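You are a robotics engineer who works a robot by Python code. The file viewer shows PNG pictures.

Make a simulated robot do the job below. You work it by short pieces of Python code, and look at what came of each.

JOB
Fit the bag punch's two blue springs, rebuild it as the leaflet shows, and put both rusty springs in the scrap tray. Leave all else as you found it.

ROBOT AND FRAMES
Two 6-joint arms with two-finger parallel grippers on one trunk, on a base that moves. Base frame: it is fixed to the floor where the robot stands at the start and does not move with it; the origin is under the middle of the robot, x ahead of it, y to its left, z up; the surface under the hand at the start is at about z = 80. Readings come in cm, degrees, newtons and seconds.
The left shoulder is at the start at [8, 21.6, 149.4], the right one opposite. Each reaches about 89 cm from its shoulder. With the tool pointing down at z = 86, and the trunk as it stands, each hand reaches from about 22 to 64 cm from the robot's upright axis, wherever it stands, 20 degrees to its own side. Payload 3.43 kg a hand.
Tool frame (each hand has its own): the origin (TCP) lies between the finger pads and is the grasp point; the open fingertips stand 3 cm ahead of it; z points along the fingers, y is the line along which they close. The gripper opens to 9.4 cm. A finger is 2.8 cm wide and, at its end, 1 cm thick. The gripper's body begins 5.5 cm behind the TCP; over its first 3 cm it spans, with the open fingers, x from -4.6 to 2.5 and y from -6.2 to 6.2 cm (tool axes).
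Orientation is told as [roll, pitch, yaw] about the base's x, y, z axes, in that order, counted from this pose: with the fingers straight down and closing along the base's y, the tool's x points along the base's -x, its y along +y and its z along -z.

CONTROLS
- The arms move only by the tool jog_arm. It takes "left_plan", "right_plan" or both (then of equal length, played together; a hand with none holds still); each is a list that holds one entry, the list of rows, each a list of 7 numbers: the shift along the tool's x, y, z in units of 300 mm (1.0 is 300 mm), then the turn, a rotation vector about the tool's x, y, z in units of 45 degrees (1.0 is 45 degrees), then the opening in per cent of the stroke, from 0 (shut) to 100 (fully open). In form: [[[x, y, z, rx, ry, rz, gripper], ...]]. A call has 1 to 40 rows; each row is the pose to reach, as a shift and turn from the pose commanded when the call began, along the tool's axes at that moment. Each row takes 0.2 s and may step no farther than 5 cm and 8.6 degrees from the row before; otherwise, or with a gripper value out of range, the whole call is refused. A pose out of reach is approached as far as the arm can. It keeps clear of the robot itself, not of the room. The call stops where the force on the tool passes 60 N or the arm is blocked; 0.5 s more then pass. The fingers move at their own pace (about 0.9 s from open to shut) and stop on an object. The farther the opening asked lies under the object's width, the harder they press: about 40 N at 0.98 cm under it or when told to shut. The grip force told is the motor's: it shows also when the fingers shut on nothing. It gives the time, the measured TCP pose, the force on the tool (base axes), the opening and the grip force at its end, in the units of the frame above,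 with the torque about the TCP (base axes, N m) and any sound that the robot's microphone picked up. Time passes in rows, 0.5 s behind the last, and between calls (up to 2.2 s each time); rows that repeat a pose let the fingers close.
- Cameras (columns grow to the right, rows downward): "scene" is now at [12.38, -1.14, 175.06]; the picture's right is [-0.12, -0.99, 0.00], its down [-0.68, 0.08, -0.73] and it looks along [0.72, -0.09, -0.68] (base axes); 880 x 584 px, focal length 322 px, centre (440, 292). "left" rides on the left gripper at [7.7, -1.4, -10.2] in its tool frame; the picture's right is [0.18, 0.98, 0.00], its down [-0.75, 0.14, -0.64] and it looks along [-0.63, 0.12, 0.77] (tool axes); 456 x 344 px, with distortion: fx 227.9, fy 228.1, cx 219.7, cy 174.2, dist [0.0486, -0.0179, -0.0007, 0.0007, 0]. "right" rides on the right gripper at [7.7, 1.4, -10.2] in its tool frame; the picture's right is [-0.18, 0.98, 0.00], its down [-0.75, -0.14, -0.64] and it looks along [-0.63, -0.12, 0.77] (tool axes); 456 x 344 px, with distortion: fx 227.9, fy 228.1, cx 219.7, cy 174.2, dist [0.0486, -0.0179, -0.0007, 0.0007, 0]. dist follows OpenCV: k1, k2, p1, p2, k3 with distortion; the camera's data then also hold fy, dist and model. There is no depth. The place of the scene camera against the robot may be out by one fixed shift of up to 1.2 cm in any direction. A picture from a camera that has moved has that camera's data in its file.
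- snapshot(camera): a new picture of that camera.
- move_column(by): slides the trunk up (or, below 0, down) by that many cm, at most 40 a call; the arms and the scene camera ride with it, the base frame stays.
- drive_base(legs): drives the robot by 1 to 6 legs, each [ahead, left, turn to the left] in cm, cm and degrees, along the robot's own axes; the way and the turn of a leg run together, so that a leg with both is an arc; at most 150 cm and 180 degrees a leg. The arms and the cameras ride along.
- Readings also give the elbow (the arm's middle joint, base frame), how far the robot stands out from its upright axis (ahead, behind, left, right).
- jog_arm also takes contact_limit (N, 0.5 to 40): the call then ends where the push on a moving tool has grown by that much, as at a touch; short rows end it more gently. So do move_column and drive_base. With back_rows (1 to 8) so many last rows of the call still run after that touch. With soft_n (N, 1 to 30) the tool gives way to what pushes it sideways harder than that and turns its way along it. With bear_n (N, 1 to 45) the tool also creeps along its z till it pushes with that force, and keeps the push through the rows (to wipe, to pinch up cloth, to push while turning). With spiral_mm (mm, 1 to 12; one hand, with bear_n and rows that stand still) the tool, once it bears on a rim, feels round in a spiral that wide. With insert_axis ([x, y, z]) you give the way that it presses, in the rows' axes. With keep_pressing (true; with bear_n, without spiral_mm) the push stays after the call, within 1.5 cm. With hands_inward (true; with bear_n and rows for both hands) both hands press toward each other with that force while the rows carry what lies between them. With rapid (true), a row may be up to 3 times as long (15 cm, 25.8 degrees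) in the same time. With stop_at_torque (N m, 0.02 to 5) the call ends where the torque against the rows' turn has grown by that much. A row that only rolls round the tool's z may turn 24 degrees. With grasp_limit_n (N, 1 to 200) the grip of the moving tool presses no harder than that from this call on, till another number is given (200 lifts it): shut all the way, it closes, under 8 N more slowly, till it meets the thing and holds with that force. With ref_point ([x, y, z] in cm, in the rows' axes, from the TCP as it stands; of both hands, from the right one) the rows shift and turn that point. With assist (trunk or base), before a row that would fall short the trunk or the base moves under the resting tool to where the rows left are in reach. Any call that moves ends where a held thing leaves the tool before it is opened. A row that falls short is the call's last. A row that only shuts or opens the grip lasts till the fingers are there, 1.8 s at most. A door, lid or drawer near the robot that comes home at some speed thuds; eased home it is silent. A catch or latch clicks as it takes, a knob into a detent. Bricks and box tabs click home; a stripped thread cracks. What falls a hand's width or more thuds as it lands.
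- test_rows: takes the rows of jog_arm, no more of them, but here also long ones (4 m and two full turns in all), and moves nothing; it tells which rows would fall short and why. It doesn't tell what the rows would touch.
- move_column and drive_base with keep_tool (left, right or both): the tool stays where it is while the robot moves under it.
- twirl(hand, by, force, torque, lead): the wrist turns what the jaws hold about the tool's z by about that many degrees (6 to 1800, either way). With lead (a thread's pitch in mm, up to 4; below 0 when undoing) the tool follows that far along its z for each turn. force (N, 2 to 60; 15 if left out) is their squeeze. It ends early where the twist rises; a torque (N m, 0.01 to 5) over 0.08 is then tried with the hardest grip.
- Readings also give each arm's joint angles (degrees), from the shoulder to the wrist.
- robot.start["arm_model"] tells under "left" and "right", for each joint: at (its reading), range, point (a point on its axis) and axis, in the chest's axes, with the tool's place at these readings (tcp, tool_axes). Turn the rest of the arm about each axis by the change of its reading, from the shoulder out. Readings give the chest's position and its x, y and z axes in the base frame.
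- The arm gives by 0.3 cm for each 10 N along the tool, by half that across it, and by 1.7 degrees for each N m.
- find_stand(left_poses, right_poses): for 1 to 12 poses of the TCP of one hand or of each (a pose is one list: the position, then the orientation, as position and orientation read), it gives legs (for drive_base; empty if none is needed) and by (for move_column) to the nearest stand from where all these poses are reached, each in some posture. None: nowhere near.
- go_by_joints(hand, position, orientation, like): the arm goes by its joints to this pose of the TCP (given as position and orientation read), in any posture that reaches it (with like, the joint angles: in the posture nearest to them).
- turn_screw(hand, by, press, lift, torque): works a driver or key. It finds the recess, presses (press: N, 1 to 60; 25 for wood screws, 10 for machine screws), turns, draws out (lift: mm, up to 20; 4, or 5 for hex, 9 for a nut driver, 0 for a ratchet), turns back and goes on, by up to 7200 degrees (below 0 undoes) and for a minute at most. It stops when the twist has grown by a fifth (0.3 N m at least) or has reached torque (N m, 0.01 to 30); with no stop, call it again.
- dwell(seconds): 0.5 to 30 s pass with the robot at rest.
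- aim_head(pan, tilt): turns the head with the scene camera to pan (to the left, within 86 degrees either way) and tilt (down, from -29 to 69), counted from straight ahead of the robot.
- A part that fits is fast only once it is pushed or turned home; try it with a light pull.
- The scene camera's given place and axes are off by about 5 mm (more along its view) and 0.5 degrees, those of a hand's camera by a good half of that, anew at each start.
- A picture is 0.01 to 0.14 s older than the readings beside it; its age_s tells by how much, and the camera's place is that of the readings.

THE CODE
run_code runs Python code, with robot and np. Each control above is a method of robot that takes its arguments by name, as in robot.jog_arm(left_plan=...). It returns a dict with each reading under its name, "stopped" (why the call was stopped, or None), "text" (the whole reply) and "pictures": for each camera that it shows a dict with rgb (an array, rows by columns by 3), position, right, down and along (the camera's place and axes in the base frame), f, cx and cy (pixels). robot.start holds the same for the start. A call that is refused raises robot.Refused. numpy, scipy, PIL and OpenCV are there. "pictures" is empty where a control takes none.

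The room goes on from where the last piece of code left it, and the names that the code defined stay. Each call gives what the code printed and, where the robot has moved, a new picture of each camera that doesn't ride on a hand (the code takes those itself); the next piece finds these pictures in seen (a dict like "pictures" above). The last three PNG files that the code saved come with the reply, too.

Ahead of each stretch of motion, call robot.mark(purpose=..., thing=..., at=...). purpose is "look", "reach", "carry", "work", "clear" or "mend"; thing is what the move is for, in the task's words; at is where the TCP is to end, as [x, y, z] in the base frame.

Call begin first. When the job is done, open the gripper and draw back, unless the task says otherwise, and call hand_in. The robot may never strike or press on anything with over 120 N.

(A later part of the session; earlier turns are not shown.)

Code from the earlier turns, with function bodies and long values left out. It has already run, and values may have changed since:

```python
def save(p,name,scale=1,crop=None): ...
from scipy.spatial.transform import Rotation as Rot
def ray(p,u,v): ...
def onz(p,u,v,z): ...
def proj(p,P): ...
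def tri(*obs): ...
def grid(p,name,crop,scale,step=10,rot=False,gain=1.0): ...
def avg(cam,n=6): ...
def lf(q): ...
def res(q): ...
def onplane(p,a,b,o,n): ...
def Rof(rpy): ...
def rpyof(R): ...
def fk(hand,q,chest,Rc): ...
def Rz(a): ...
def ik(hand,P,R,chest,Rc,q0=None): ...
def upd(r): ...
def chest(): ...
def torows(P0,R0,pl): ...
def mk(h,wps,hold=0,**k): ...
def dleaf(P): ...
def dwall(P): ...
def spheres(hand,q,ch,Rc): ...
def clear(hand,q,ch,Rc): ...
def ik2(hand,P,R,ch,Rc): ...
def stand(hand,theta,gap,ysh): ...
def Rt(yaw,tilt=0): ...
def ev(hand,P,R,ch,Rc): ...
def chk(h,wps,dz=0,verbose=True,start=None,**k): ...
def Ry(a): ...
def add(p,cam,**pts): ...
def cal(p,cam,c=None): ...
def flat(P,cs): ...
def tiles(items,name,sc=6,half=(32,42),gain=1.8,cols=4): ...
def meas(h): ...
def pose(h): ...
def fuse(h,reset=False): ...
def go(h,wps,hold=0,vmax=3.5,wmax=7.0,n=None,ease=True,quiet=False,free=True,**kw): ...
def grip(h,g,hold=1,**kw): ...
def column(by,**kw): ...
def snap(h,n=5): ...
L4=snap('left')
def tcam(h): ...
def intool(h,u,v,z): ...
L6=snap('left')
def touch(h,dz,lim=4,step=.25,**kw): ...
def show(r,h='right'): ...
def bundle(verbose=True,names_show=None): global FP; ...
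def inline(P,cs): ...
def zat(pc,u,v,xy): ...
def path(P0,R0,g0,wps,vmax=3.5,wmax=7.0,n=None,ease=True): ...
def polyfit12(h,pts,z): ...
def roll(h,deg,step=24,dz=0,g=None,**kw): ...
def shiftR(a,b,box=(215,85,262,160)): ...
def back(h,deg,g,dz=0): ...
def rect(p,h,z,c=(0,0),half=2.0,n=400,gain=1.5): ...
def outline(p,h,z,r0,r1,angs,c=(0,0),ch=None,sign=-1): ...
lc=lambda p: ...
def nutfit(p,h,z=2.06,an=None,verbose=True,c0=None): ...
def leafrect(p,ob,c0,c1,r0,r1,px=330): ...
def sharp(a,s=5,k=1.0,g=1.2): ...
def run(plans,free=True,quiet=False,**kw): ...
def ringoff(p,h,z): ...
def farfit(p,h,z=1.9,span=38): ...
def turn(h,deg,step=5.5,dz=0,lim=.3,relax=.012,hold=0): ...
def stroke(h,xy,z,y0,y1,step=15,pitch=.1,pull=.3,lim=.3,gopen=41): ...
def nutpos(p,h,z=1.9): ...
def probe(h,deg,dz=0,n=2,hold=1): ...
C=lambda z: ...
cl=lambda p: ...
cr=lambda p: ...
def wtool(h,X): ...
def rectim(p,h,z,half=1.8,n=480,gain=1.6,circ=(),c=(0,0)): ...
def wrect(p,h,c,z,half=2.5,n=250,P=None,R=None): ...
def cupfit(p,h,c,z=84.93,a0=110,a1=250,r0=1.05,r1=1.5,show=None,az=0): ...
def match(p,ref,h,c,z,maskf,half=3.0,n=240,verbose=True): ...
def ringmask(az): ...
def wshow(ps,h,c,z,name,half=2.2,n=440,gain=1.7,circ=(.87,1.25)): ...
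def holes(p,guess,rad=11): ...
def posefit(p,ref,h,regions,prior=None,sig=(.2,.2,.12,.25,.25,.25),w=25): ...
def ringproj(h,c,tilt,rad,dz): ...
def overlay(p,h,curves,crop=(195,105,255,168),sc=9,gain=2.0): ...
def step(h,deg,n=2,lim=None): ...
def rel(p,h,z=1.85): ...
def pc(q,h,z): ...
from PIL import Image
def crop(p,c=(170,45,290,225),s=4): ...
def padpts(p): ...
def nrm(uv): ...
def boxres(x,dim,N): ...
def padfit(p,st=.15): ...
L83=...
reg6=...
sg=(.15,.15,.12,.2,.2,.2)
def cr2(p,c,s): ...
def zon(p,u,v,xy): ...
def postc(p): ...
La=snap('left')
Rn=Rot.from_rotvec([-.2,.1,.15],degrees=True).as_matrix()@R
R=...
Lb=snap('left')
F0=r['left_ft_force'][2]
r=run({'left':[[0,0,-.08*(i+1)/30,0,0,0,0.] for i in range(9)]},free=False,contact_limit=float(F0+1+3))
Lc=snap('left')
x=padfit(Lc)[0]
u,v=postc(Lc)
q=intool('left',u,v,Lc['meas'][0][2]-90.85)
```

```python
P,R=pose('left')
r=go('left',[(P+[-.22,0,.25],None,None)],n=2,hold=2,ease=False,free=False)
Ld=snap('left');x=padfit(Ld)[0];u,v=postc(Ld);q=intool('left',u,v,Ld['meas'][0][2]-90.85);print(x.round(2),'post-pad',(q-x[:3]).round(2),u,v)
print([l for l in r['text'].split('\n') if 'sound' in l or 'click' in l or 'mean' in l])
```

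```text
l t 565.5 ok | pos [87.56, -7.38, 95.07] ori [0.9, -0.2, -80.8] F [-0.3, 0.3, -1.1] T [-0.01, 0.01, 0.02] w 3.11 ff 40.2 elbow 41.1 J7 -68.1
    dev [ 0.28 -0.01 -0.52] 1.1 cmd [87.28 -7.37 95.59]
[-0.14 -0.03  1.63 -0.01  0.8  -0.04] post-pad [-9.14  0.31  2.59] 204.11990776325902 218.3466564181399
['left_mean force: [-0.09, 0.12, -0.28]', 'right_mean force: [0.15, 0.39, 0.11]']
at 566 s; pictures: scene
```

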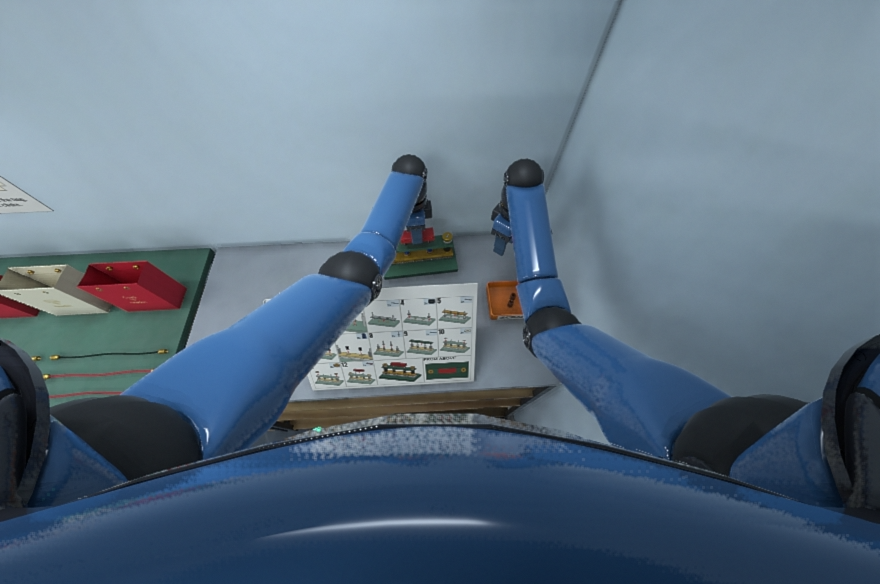

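```python
robot.mark(purpose="work", thing="red pad", at=[87.55,-7.36,94.55])
fuse('left',True)
P,R=pose('left');Rn=Rof([0.,-.2,-80.8])
r=go('left',[((87.53,-7.36,96.7),Rn,None)],n=3,free=False)
Le=snap('left');posefit(Le,La,'left',reg6[:5],sig=sg,w=12)
Image.fromarray(np.hstack([cr2(p,(180,0,300,90),5) for p in (L6,La,Le)])).save('m.png')
Image.fromarray(np.hstack([cr2(p,(180,195,240,232),10) for p in (Lb,Lc,Ld)])).save('m2.png')
```

```text
l t 566.4 ok | pos [87.69, -7.28, 96.81] ori [0.1, -0.1, -80.8] F [0.3, 1.0, -0.5] T [0.03, 0.02, -0.01] w 3.11 ff 40.4 elbow 43.7 J7 -68.3
    dev [0.16 0.08 0.11] 0.1 cmd [87.53 -7.36 96.7 ]
prior [ 0.31  0.12 -0.24 -0.31  0.05  0.1 ] fit [ 0.09  0.04 -0.32 -0.32  0.02  0.09] sd [0.03 0.05 0.03 0.1  0.09 0.07]
at 566 s; pictures: scene, m.png, m2.png
```

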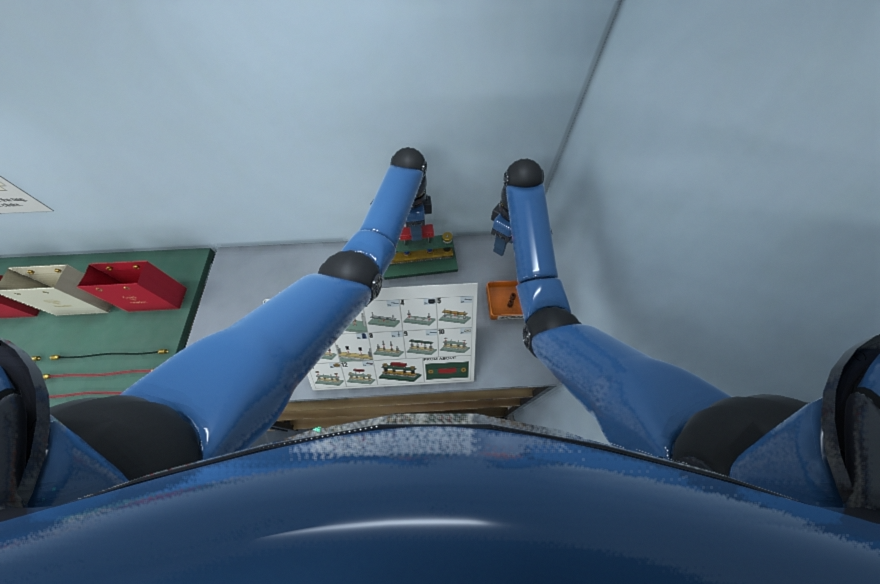

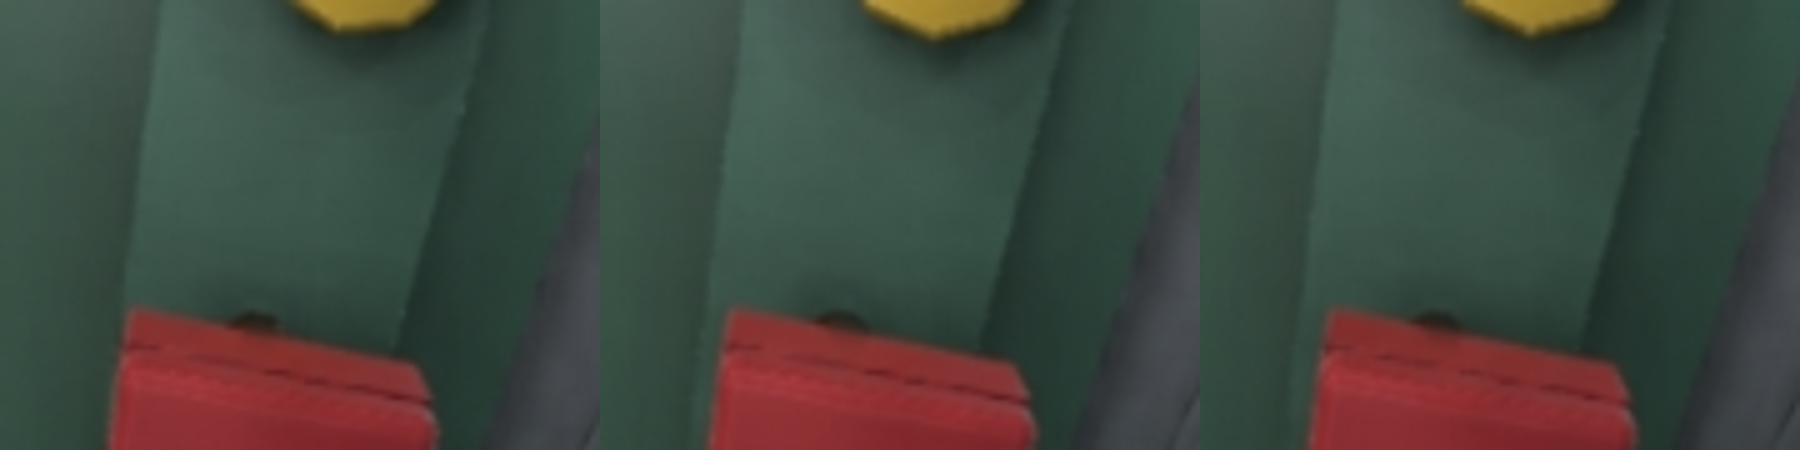

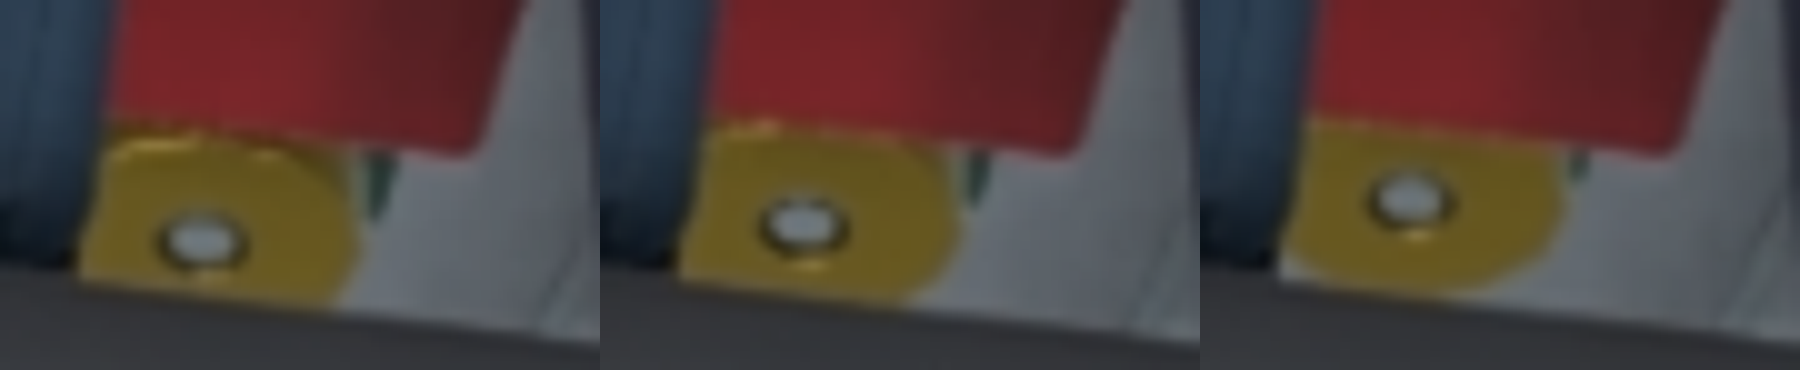

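```python
P,R=pose('left')
r=go('left',[((87.44,-7.36,96.2),None,None),((87.44,-7.36,94.62),None,None)],n=7,ease=False,contact_limit=4,free=False)
Lf=snap('left');x=padfit(Lf)[0];u,v=postc(Lf);q=intool('left',u,v,Lf['meas'][0][2]-90.85);print(x.round(2),'post-pad',(q-x[:3]).round(2),u,v)
if not r['stopped']:
    dy_=(q-x[:3])[1]-.04; dy_=float(np.clip(dy_,-.15,.15))
    P,R=pose('left')
    r=go('left',[((P[0]+dy_-.42,P[1],93.25),None,None)],n=6,ease=False,free=False)
    print([l for l in r['text'].split('\n') if 'sound' in l or 'click' in l])
    Lg=snap('left');x=padfit(Lg)[0];u,v=postc(Lg);q=intool('left',u,v,Lg['meas'][0][2]-90.85);print(x.round(2),'post-pad',(q-x[:3]).round(2),u,v)
    Image.fromarray(np.vstack([np.hstack([cr2(p,(180,195,240,232),10) for p in (L4,Lf,Lg)]),np.hstack([cr2(p,(225,0,285,20),10) for p in (L4,Lf,Lg)])])).save('m2.png')
```

```text
l t 568.3 ok | pos [87.58, -7.41, 94.73] ori [0.1, -0.1, -80.8] F [1.2, -0.6, -0.5] T [0.0, 0.01, 0.0] w 3.11 ff 39.9 elbow 38.7 J7 -68.2
    dev [ 0.14 -0.05  0.11] 0.1 cmd [87.44 -7.36 94.62]
[-0.14 -0.04  1.62 -0.01  0.74 -0.  ] post-pad [-8.77  0.12  2.26] 202.45425531914893 218.42446808510638
l t 569.7 ok | pos [87.53, -7.43, 94.59] ori [0.8, -0.2, -80.7] F [1.2, 1.5, 20.5] T [0.01, -0.03, 0.03] w 3.11 ff 40.1 elbow 37.9 J7 -68.2
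    dev [ 0.43 -0.07  1.34] 0.8 cmd [87.1  -7.36 93.25]
[]
[-0.14 -0.03  1.62 -0.01  0.65 -0.01] post-pad [-8.7   0.14  2.12] 202.71444321940464 219.20176405733187
at 570 s; pictures: scene, m2.png
```

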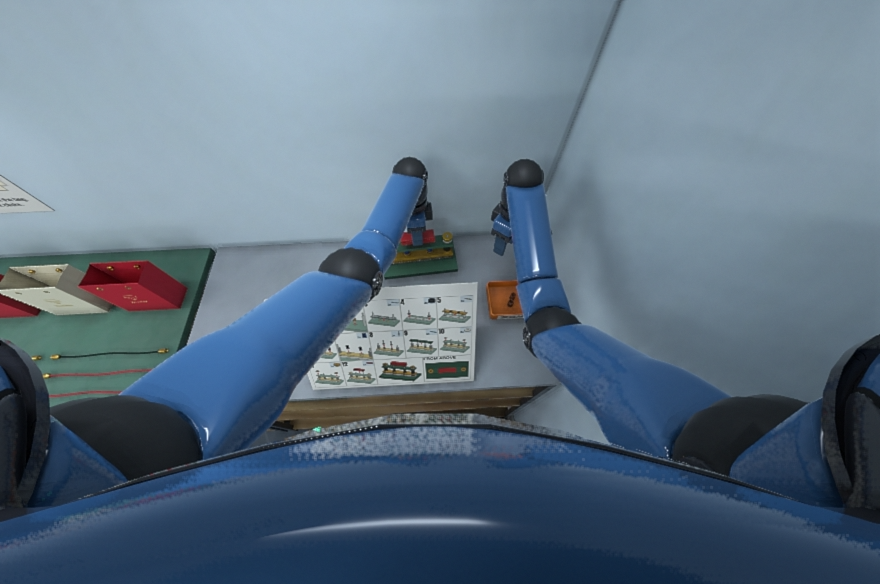

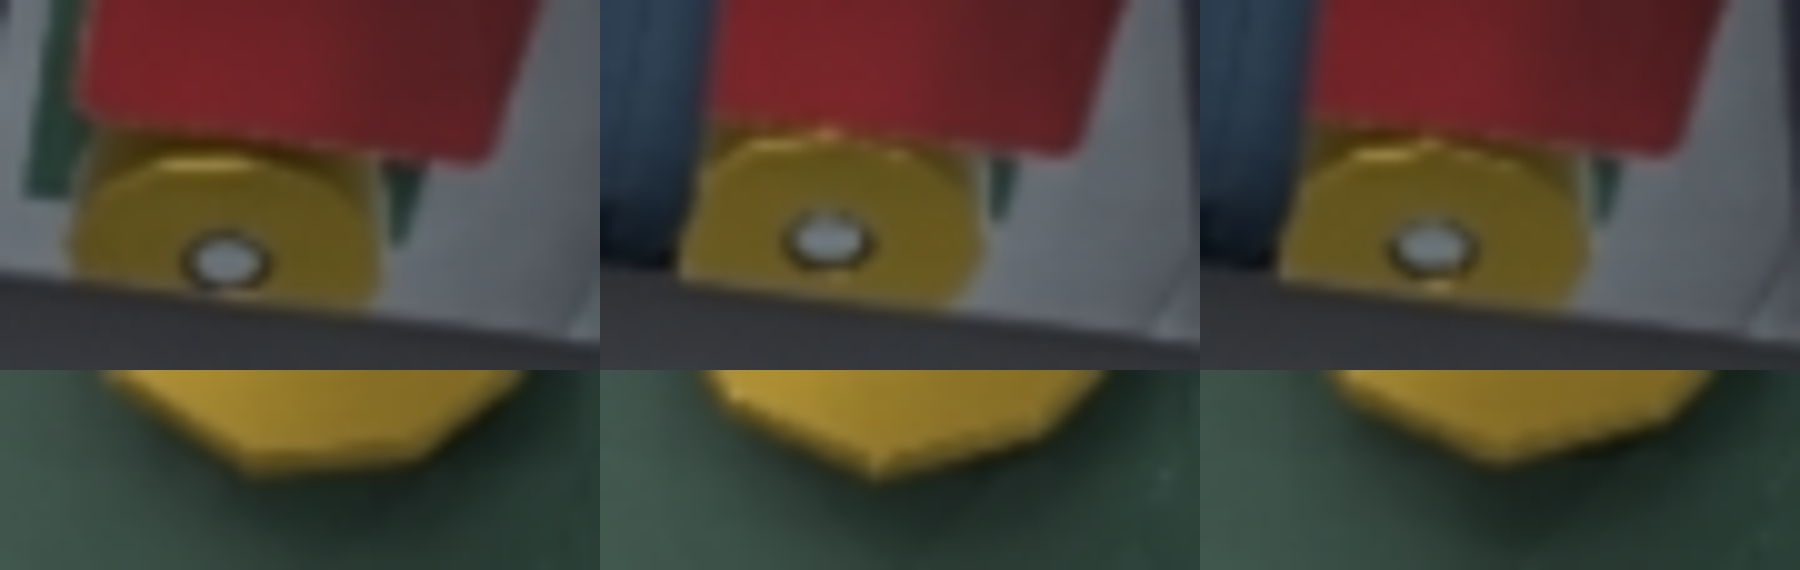

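```python
robot.mark(purpose="clear", thing="red pad", at=[87.3,-6.5,99.5])
P,R=pose('left')
d=R.T@(np.array([87.48,-7.35,94.48])-P)/30
r=run({'left':[[*map(float,d*.6),0,0,0,0.],[*map(float,d),0,0,0,0.],[*map(float,d),0,0,0,0.],[*map(float,d),0,0,0,56.]]},free=False)
Lh_=snap('left');x=padfit(Lh_)[0];u,v=postc(Lh_);q=intool('left',u,v,Lh_['meas'][0][2]-90.85);print(x.round(2),'post-pad',(q-x[:3]).round(2),u,v)
if not r['stopped'] and r['left_grip_width']>4.5:
    wp=[((87.48,-7.35,97.3),None,None,2.0),((87.0,-4.5,100),None,None)]
    o=chk('left',wp)
    if o[:,1].min()>2.3: r=go('left',wp)
    Li=snap('left')
    im=np.hstack([L4['rgb'],Lh_['rgb'],Li['rgb']]).clip(0,255).astype(np.uint8);Image.fromarray(im).resize((1915,482),Image.BICUBIC).save('m.png')
```

```text
l t 571.2 ok | pos [87.43, -7.5, 94.49] ori [0.1, -0.2, -80.7] F [-0.2, 0.3, -0.2] T [0.02, -0.01, 0.01] w 5.23 ff 0.0 elbow 38.4 J7 -68.3
    dev [-0.05 -0.15  0.01] 0.1 cmd [87.48 -7.35 94.48]
[-0.13  0.01  1.62 -0.02  0.69  0.09] post-pad [-8.67  0.05  2.02] 202.13276836158192 219.8050847457627
left rows 4 maxerr 0.00 leaf 6.6@3 wall 3.2 elbow 40..54 J6min -98 J7 -70..-68 end leaf 6.6
l t 572.6 ok | pos [86.93, -4.46, 100.02] ori [0.0, -0.3, -80.7] F [-1.5, -0.5, -0.2] T [0.0, -0.01, -0.04] w 5.23 ff 0.1 elbow 56.3 J7 -70.9
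    dev [-0.07  0.04  0.02] 0.1 cmd [ 86.97  -4.48 100.01]
at 573 s; pictures: scene, m.png
```

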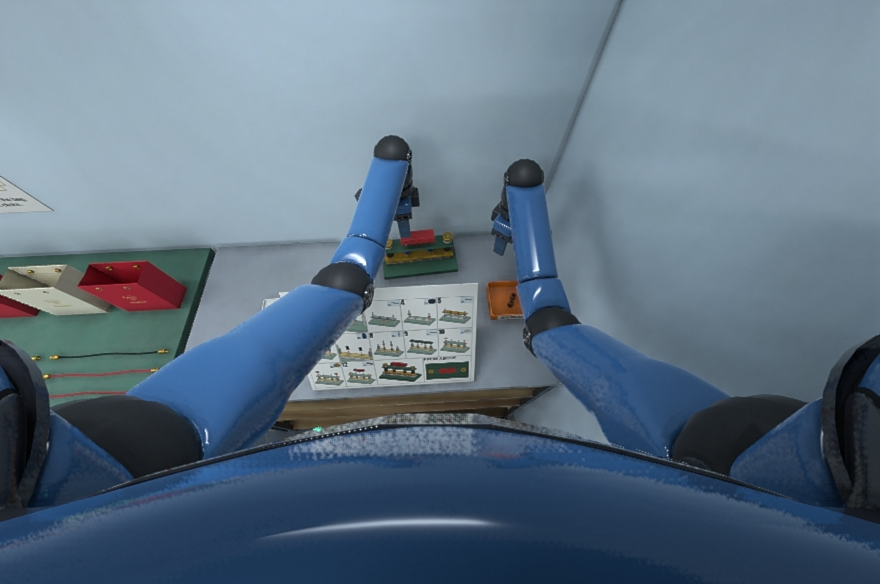

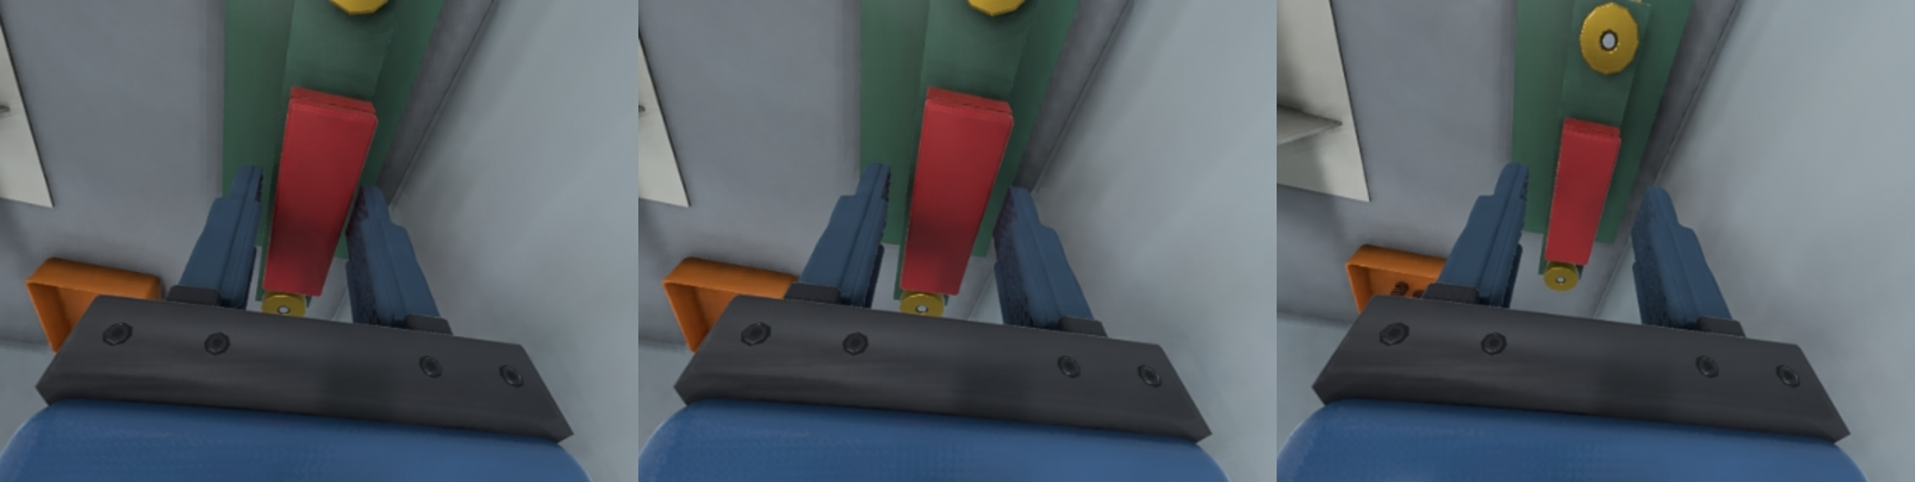

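```python
wl=[((84,14,100.5),Rt(-72),100),((73,36,100),Rt(-52),100)]
Pr0,Rr0=pose('right');print(Pr0,rpyof(Rr0))
ol=chk('left',wl,n=14)
for tg_ in ((74,-38,102),(72,-40,102),(70,-40,103)):
    wr=[(tg_,Rt(40),100)];print(tg_,end=' ');orr=chk('right',wr,n=14)
```

```text
[ 82.08 -31.09  99.01] [-0.05 -0.05 55.2 ]
left rows 14 maxerr 0.00 leaf 3.8@9 wall 3.3 elbow 56..74 J6min -107 J7 -86..-71 end leaf 6.7
(74, -38, 102) right rows 14 maxerr 1.62 leaf 8.9@0 wall 2.3 elbow 78..102 J6min -114 J7 -48..-40 end leaf 11.5
(72, -40, 102) right rows 14 maxerr 2.03 leaf 8.9@0 wall 0.5 elbow 78..106 J6min -114 J7 -48..-43 end leaf 11.7
(70, -40, 103) right rows 14 maxerr 2.93 leaf 8.9@0 wall 0.8 elbow 78..112 J6min -114 J7 -48..-43 end leaf 10.7
at 573 s; pictures: none, as the robot has not moved
```

```python
robot.mark(purpose="clear", thing="bag punch", at=[73,36,100])
wl=[((84,14,100.5),Rt(-72),None),((73,36,100),Rt(-52),100)]
o=chk('left',wl,n=14)
if o[:,1].min()>2.3 and o[:,0].max()<.05: r=go('left',wl,n=14)
SF=avg('scene',12)
Image.fromarray(np.hstack([cr2(SF,(372,218,468,288),10),cr2(SF,(476,268,546,338),10)])).save('m.png')
Lz=snap('left');Image.fromarray(np.hstack([cr2(Lz,(0,0,456,344),2),cr2(Li,(150,0,330,229),3)[:688] if False else np.pad(cr2(Li,(150,0,330,229),3),((0,1),(0,0),(0,0)))])).save('m2.png')
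```

```text
left rows 14 maxerr 0.00 leaf 3.8@9 wall 3.3 elbow 56..74 J6min -107 J7 -86..-71 end leaf 6.7
l t 575.7 ok | pos [73.07, 35.89, 100.1] ori [0.3, -0.4, -52.2] F [-0.6, -0.3, 0.0] T [0.01, 0.01, 0.0] w 9.41 ff 0.1 elbow 75.8 J7 -86.3
    dev [ 0.07 -0.11  0.1 ] 0.5 cmd [ 73.03  35.94 100.05]
at 576 s; pictures: scene, m.png, m2.png
```

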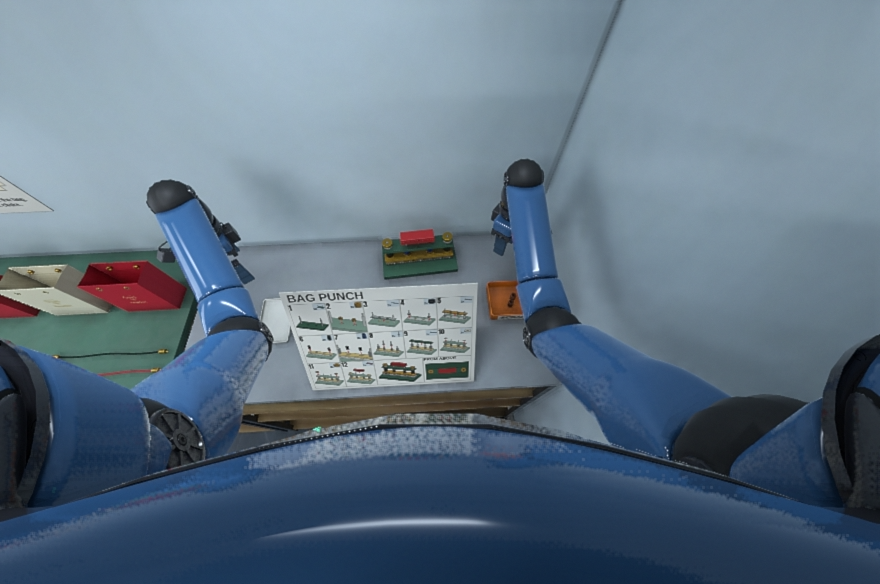

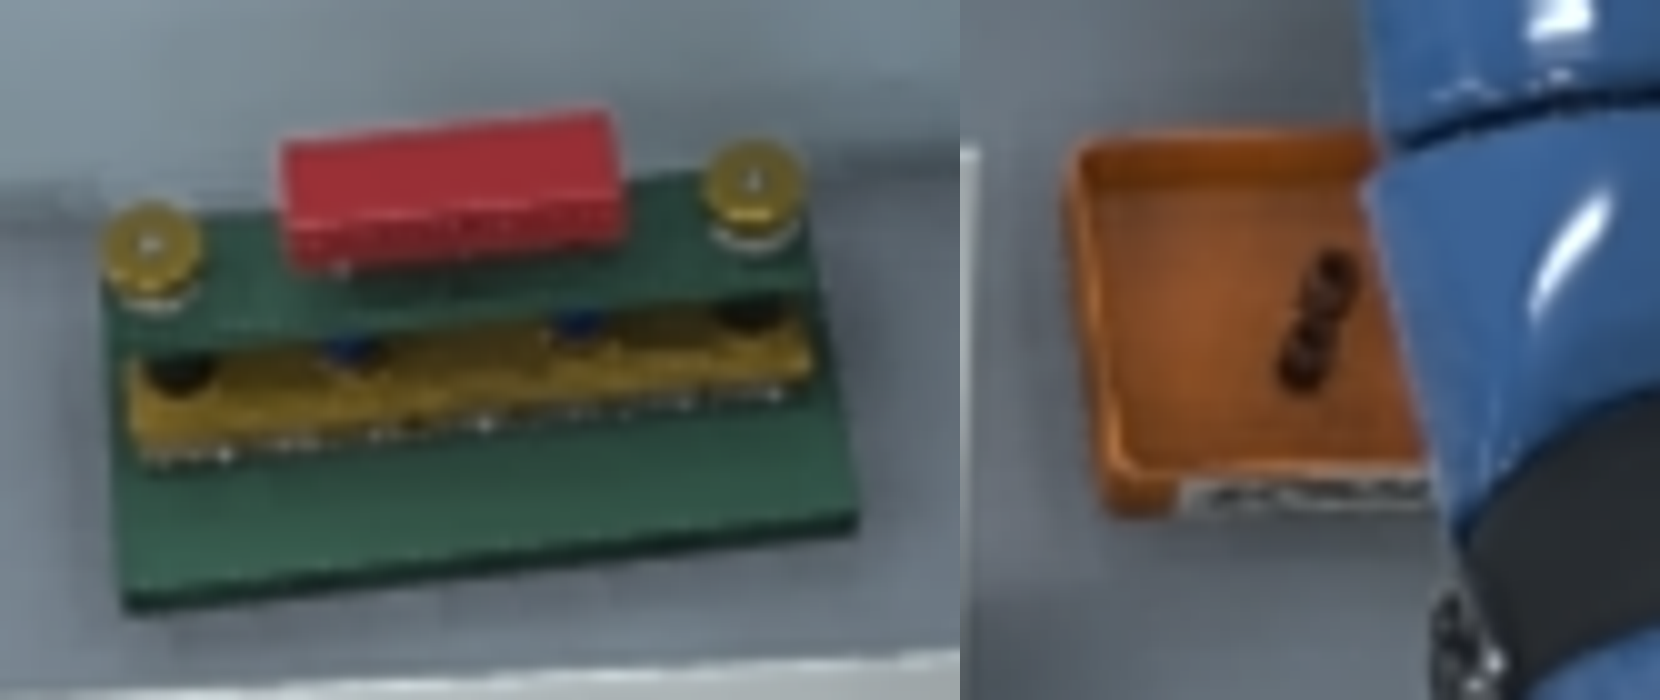

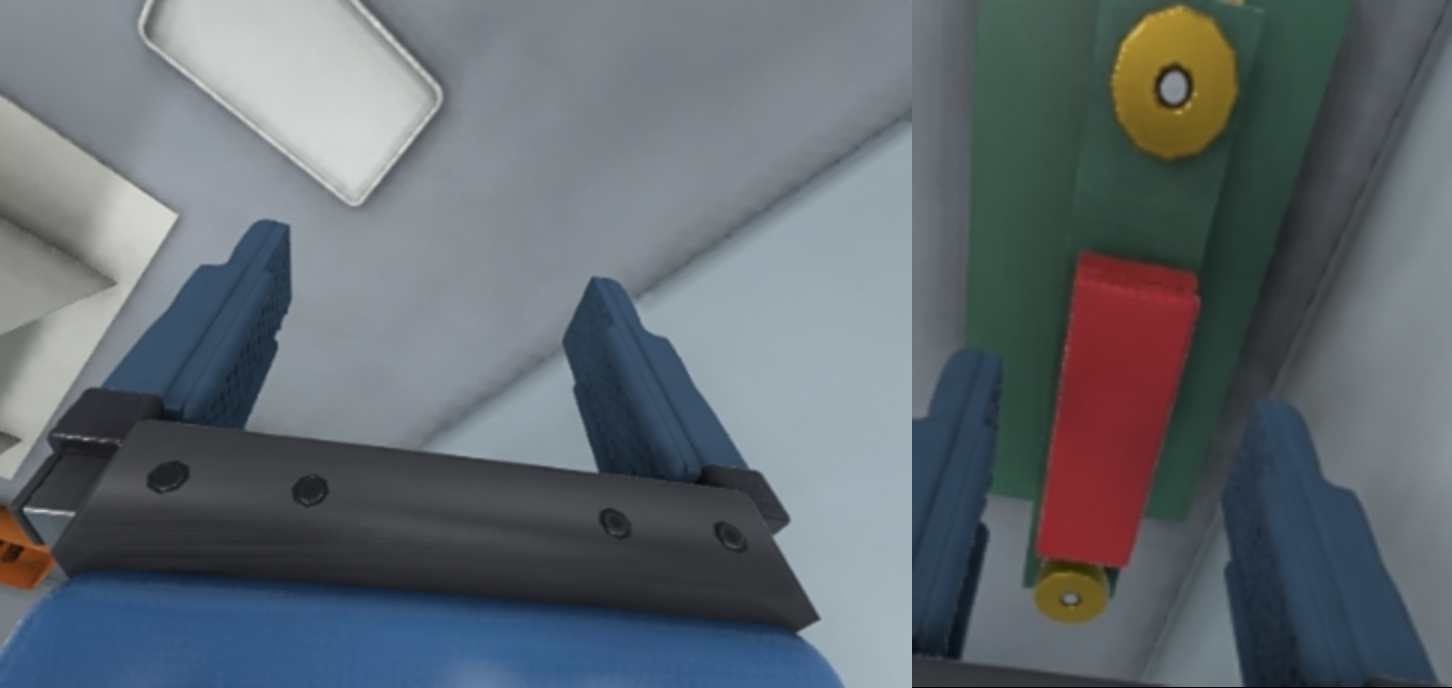

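Request:
hand_in()

```text
Handed in.
```

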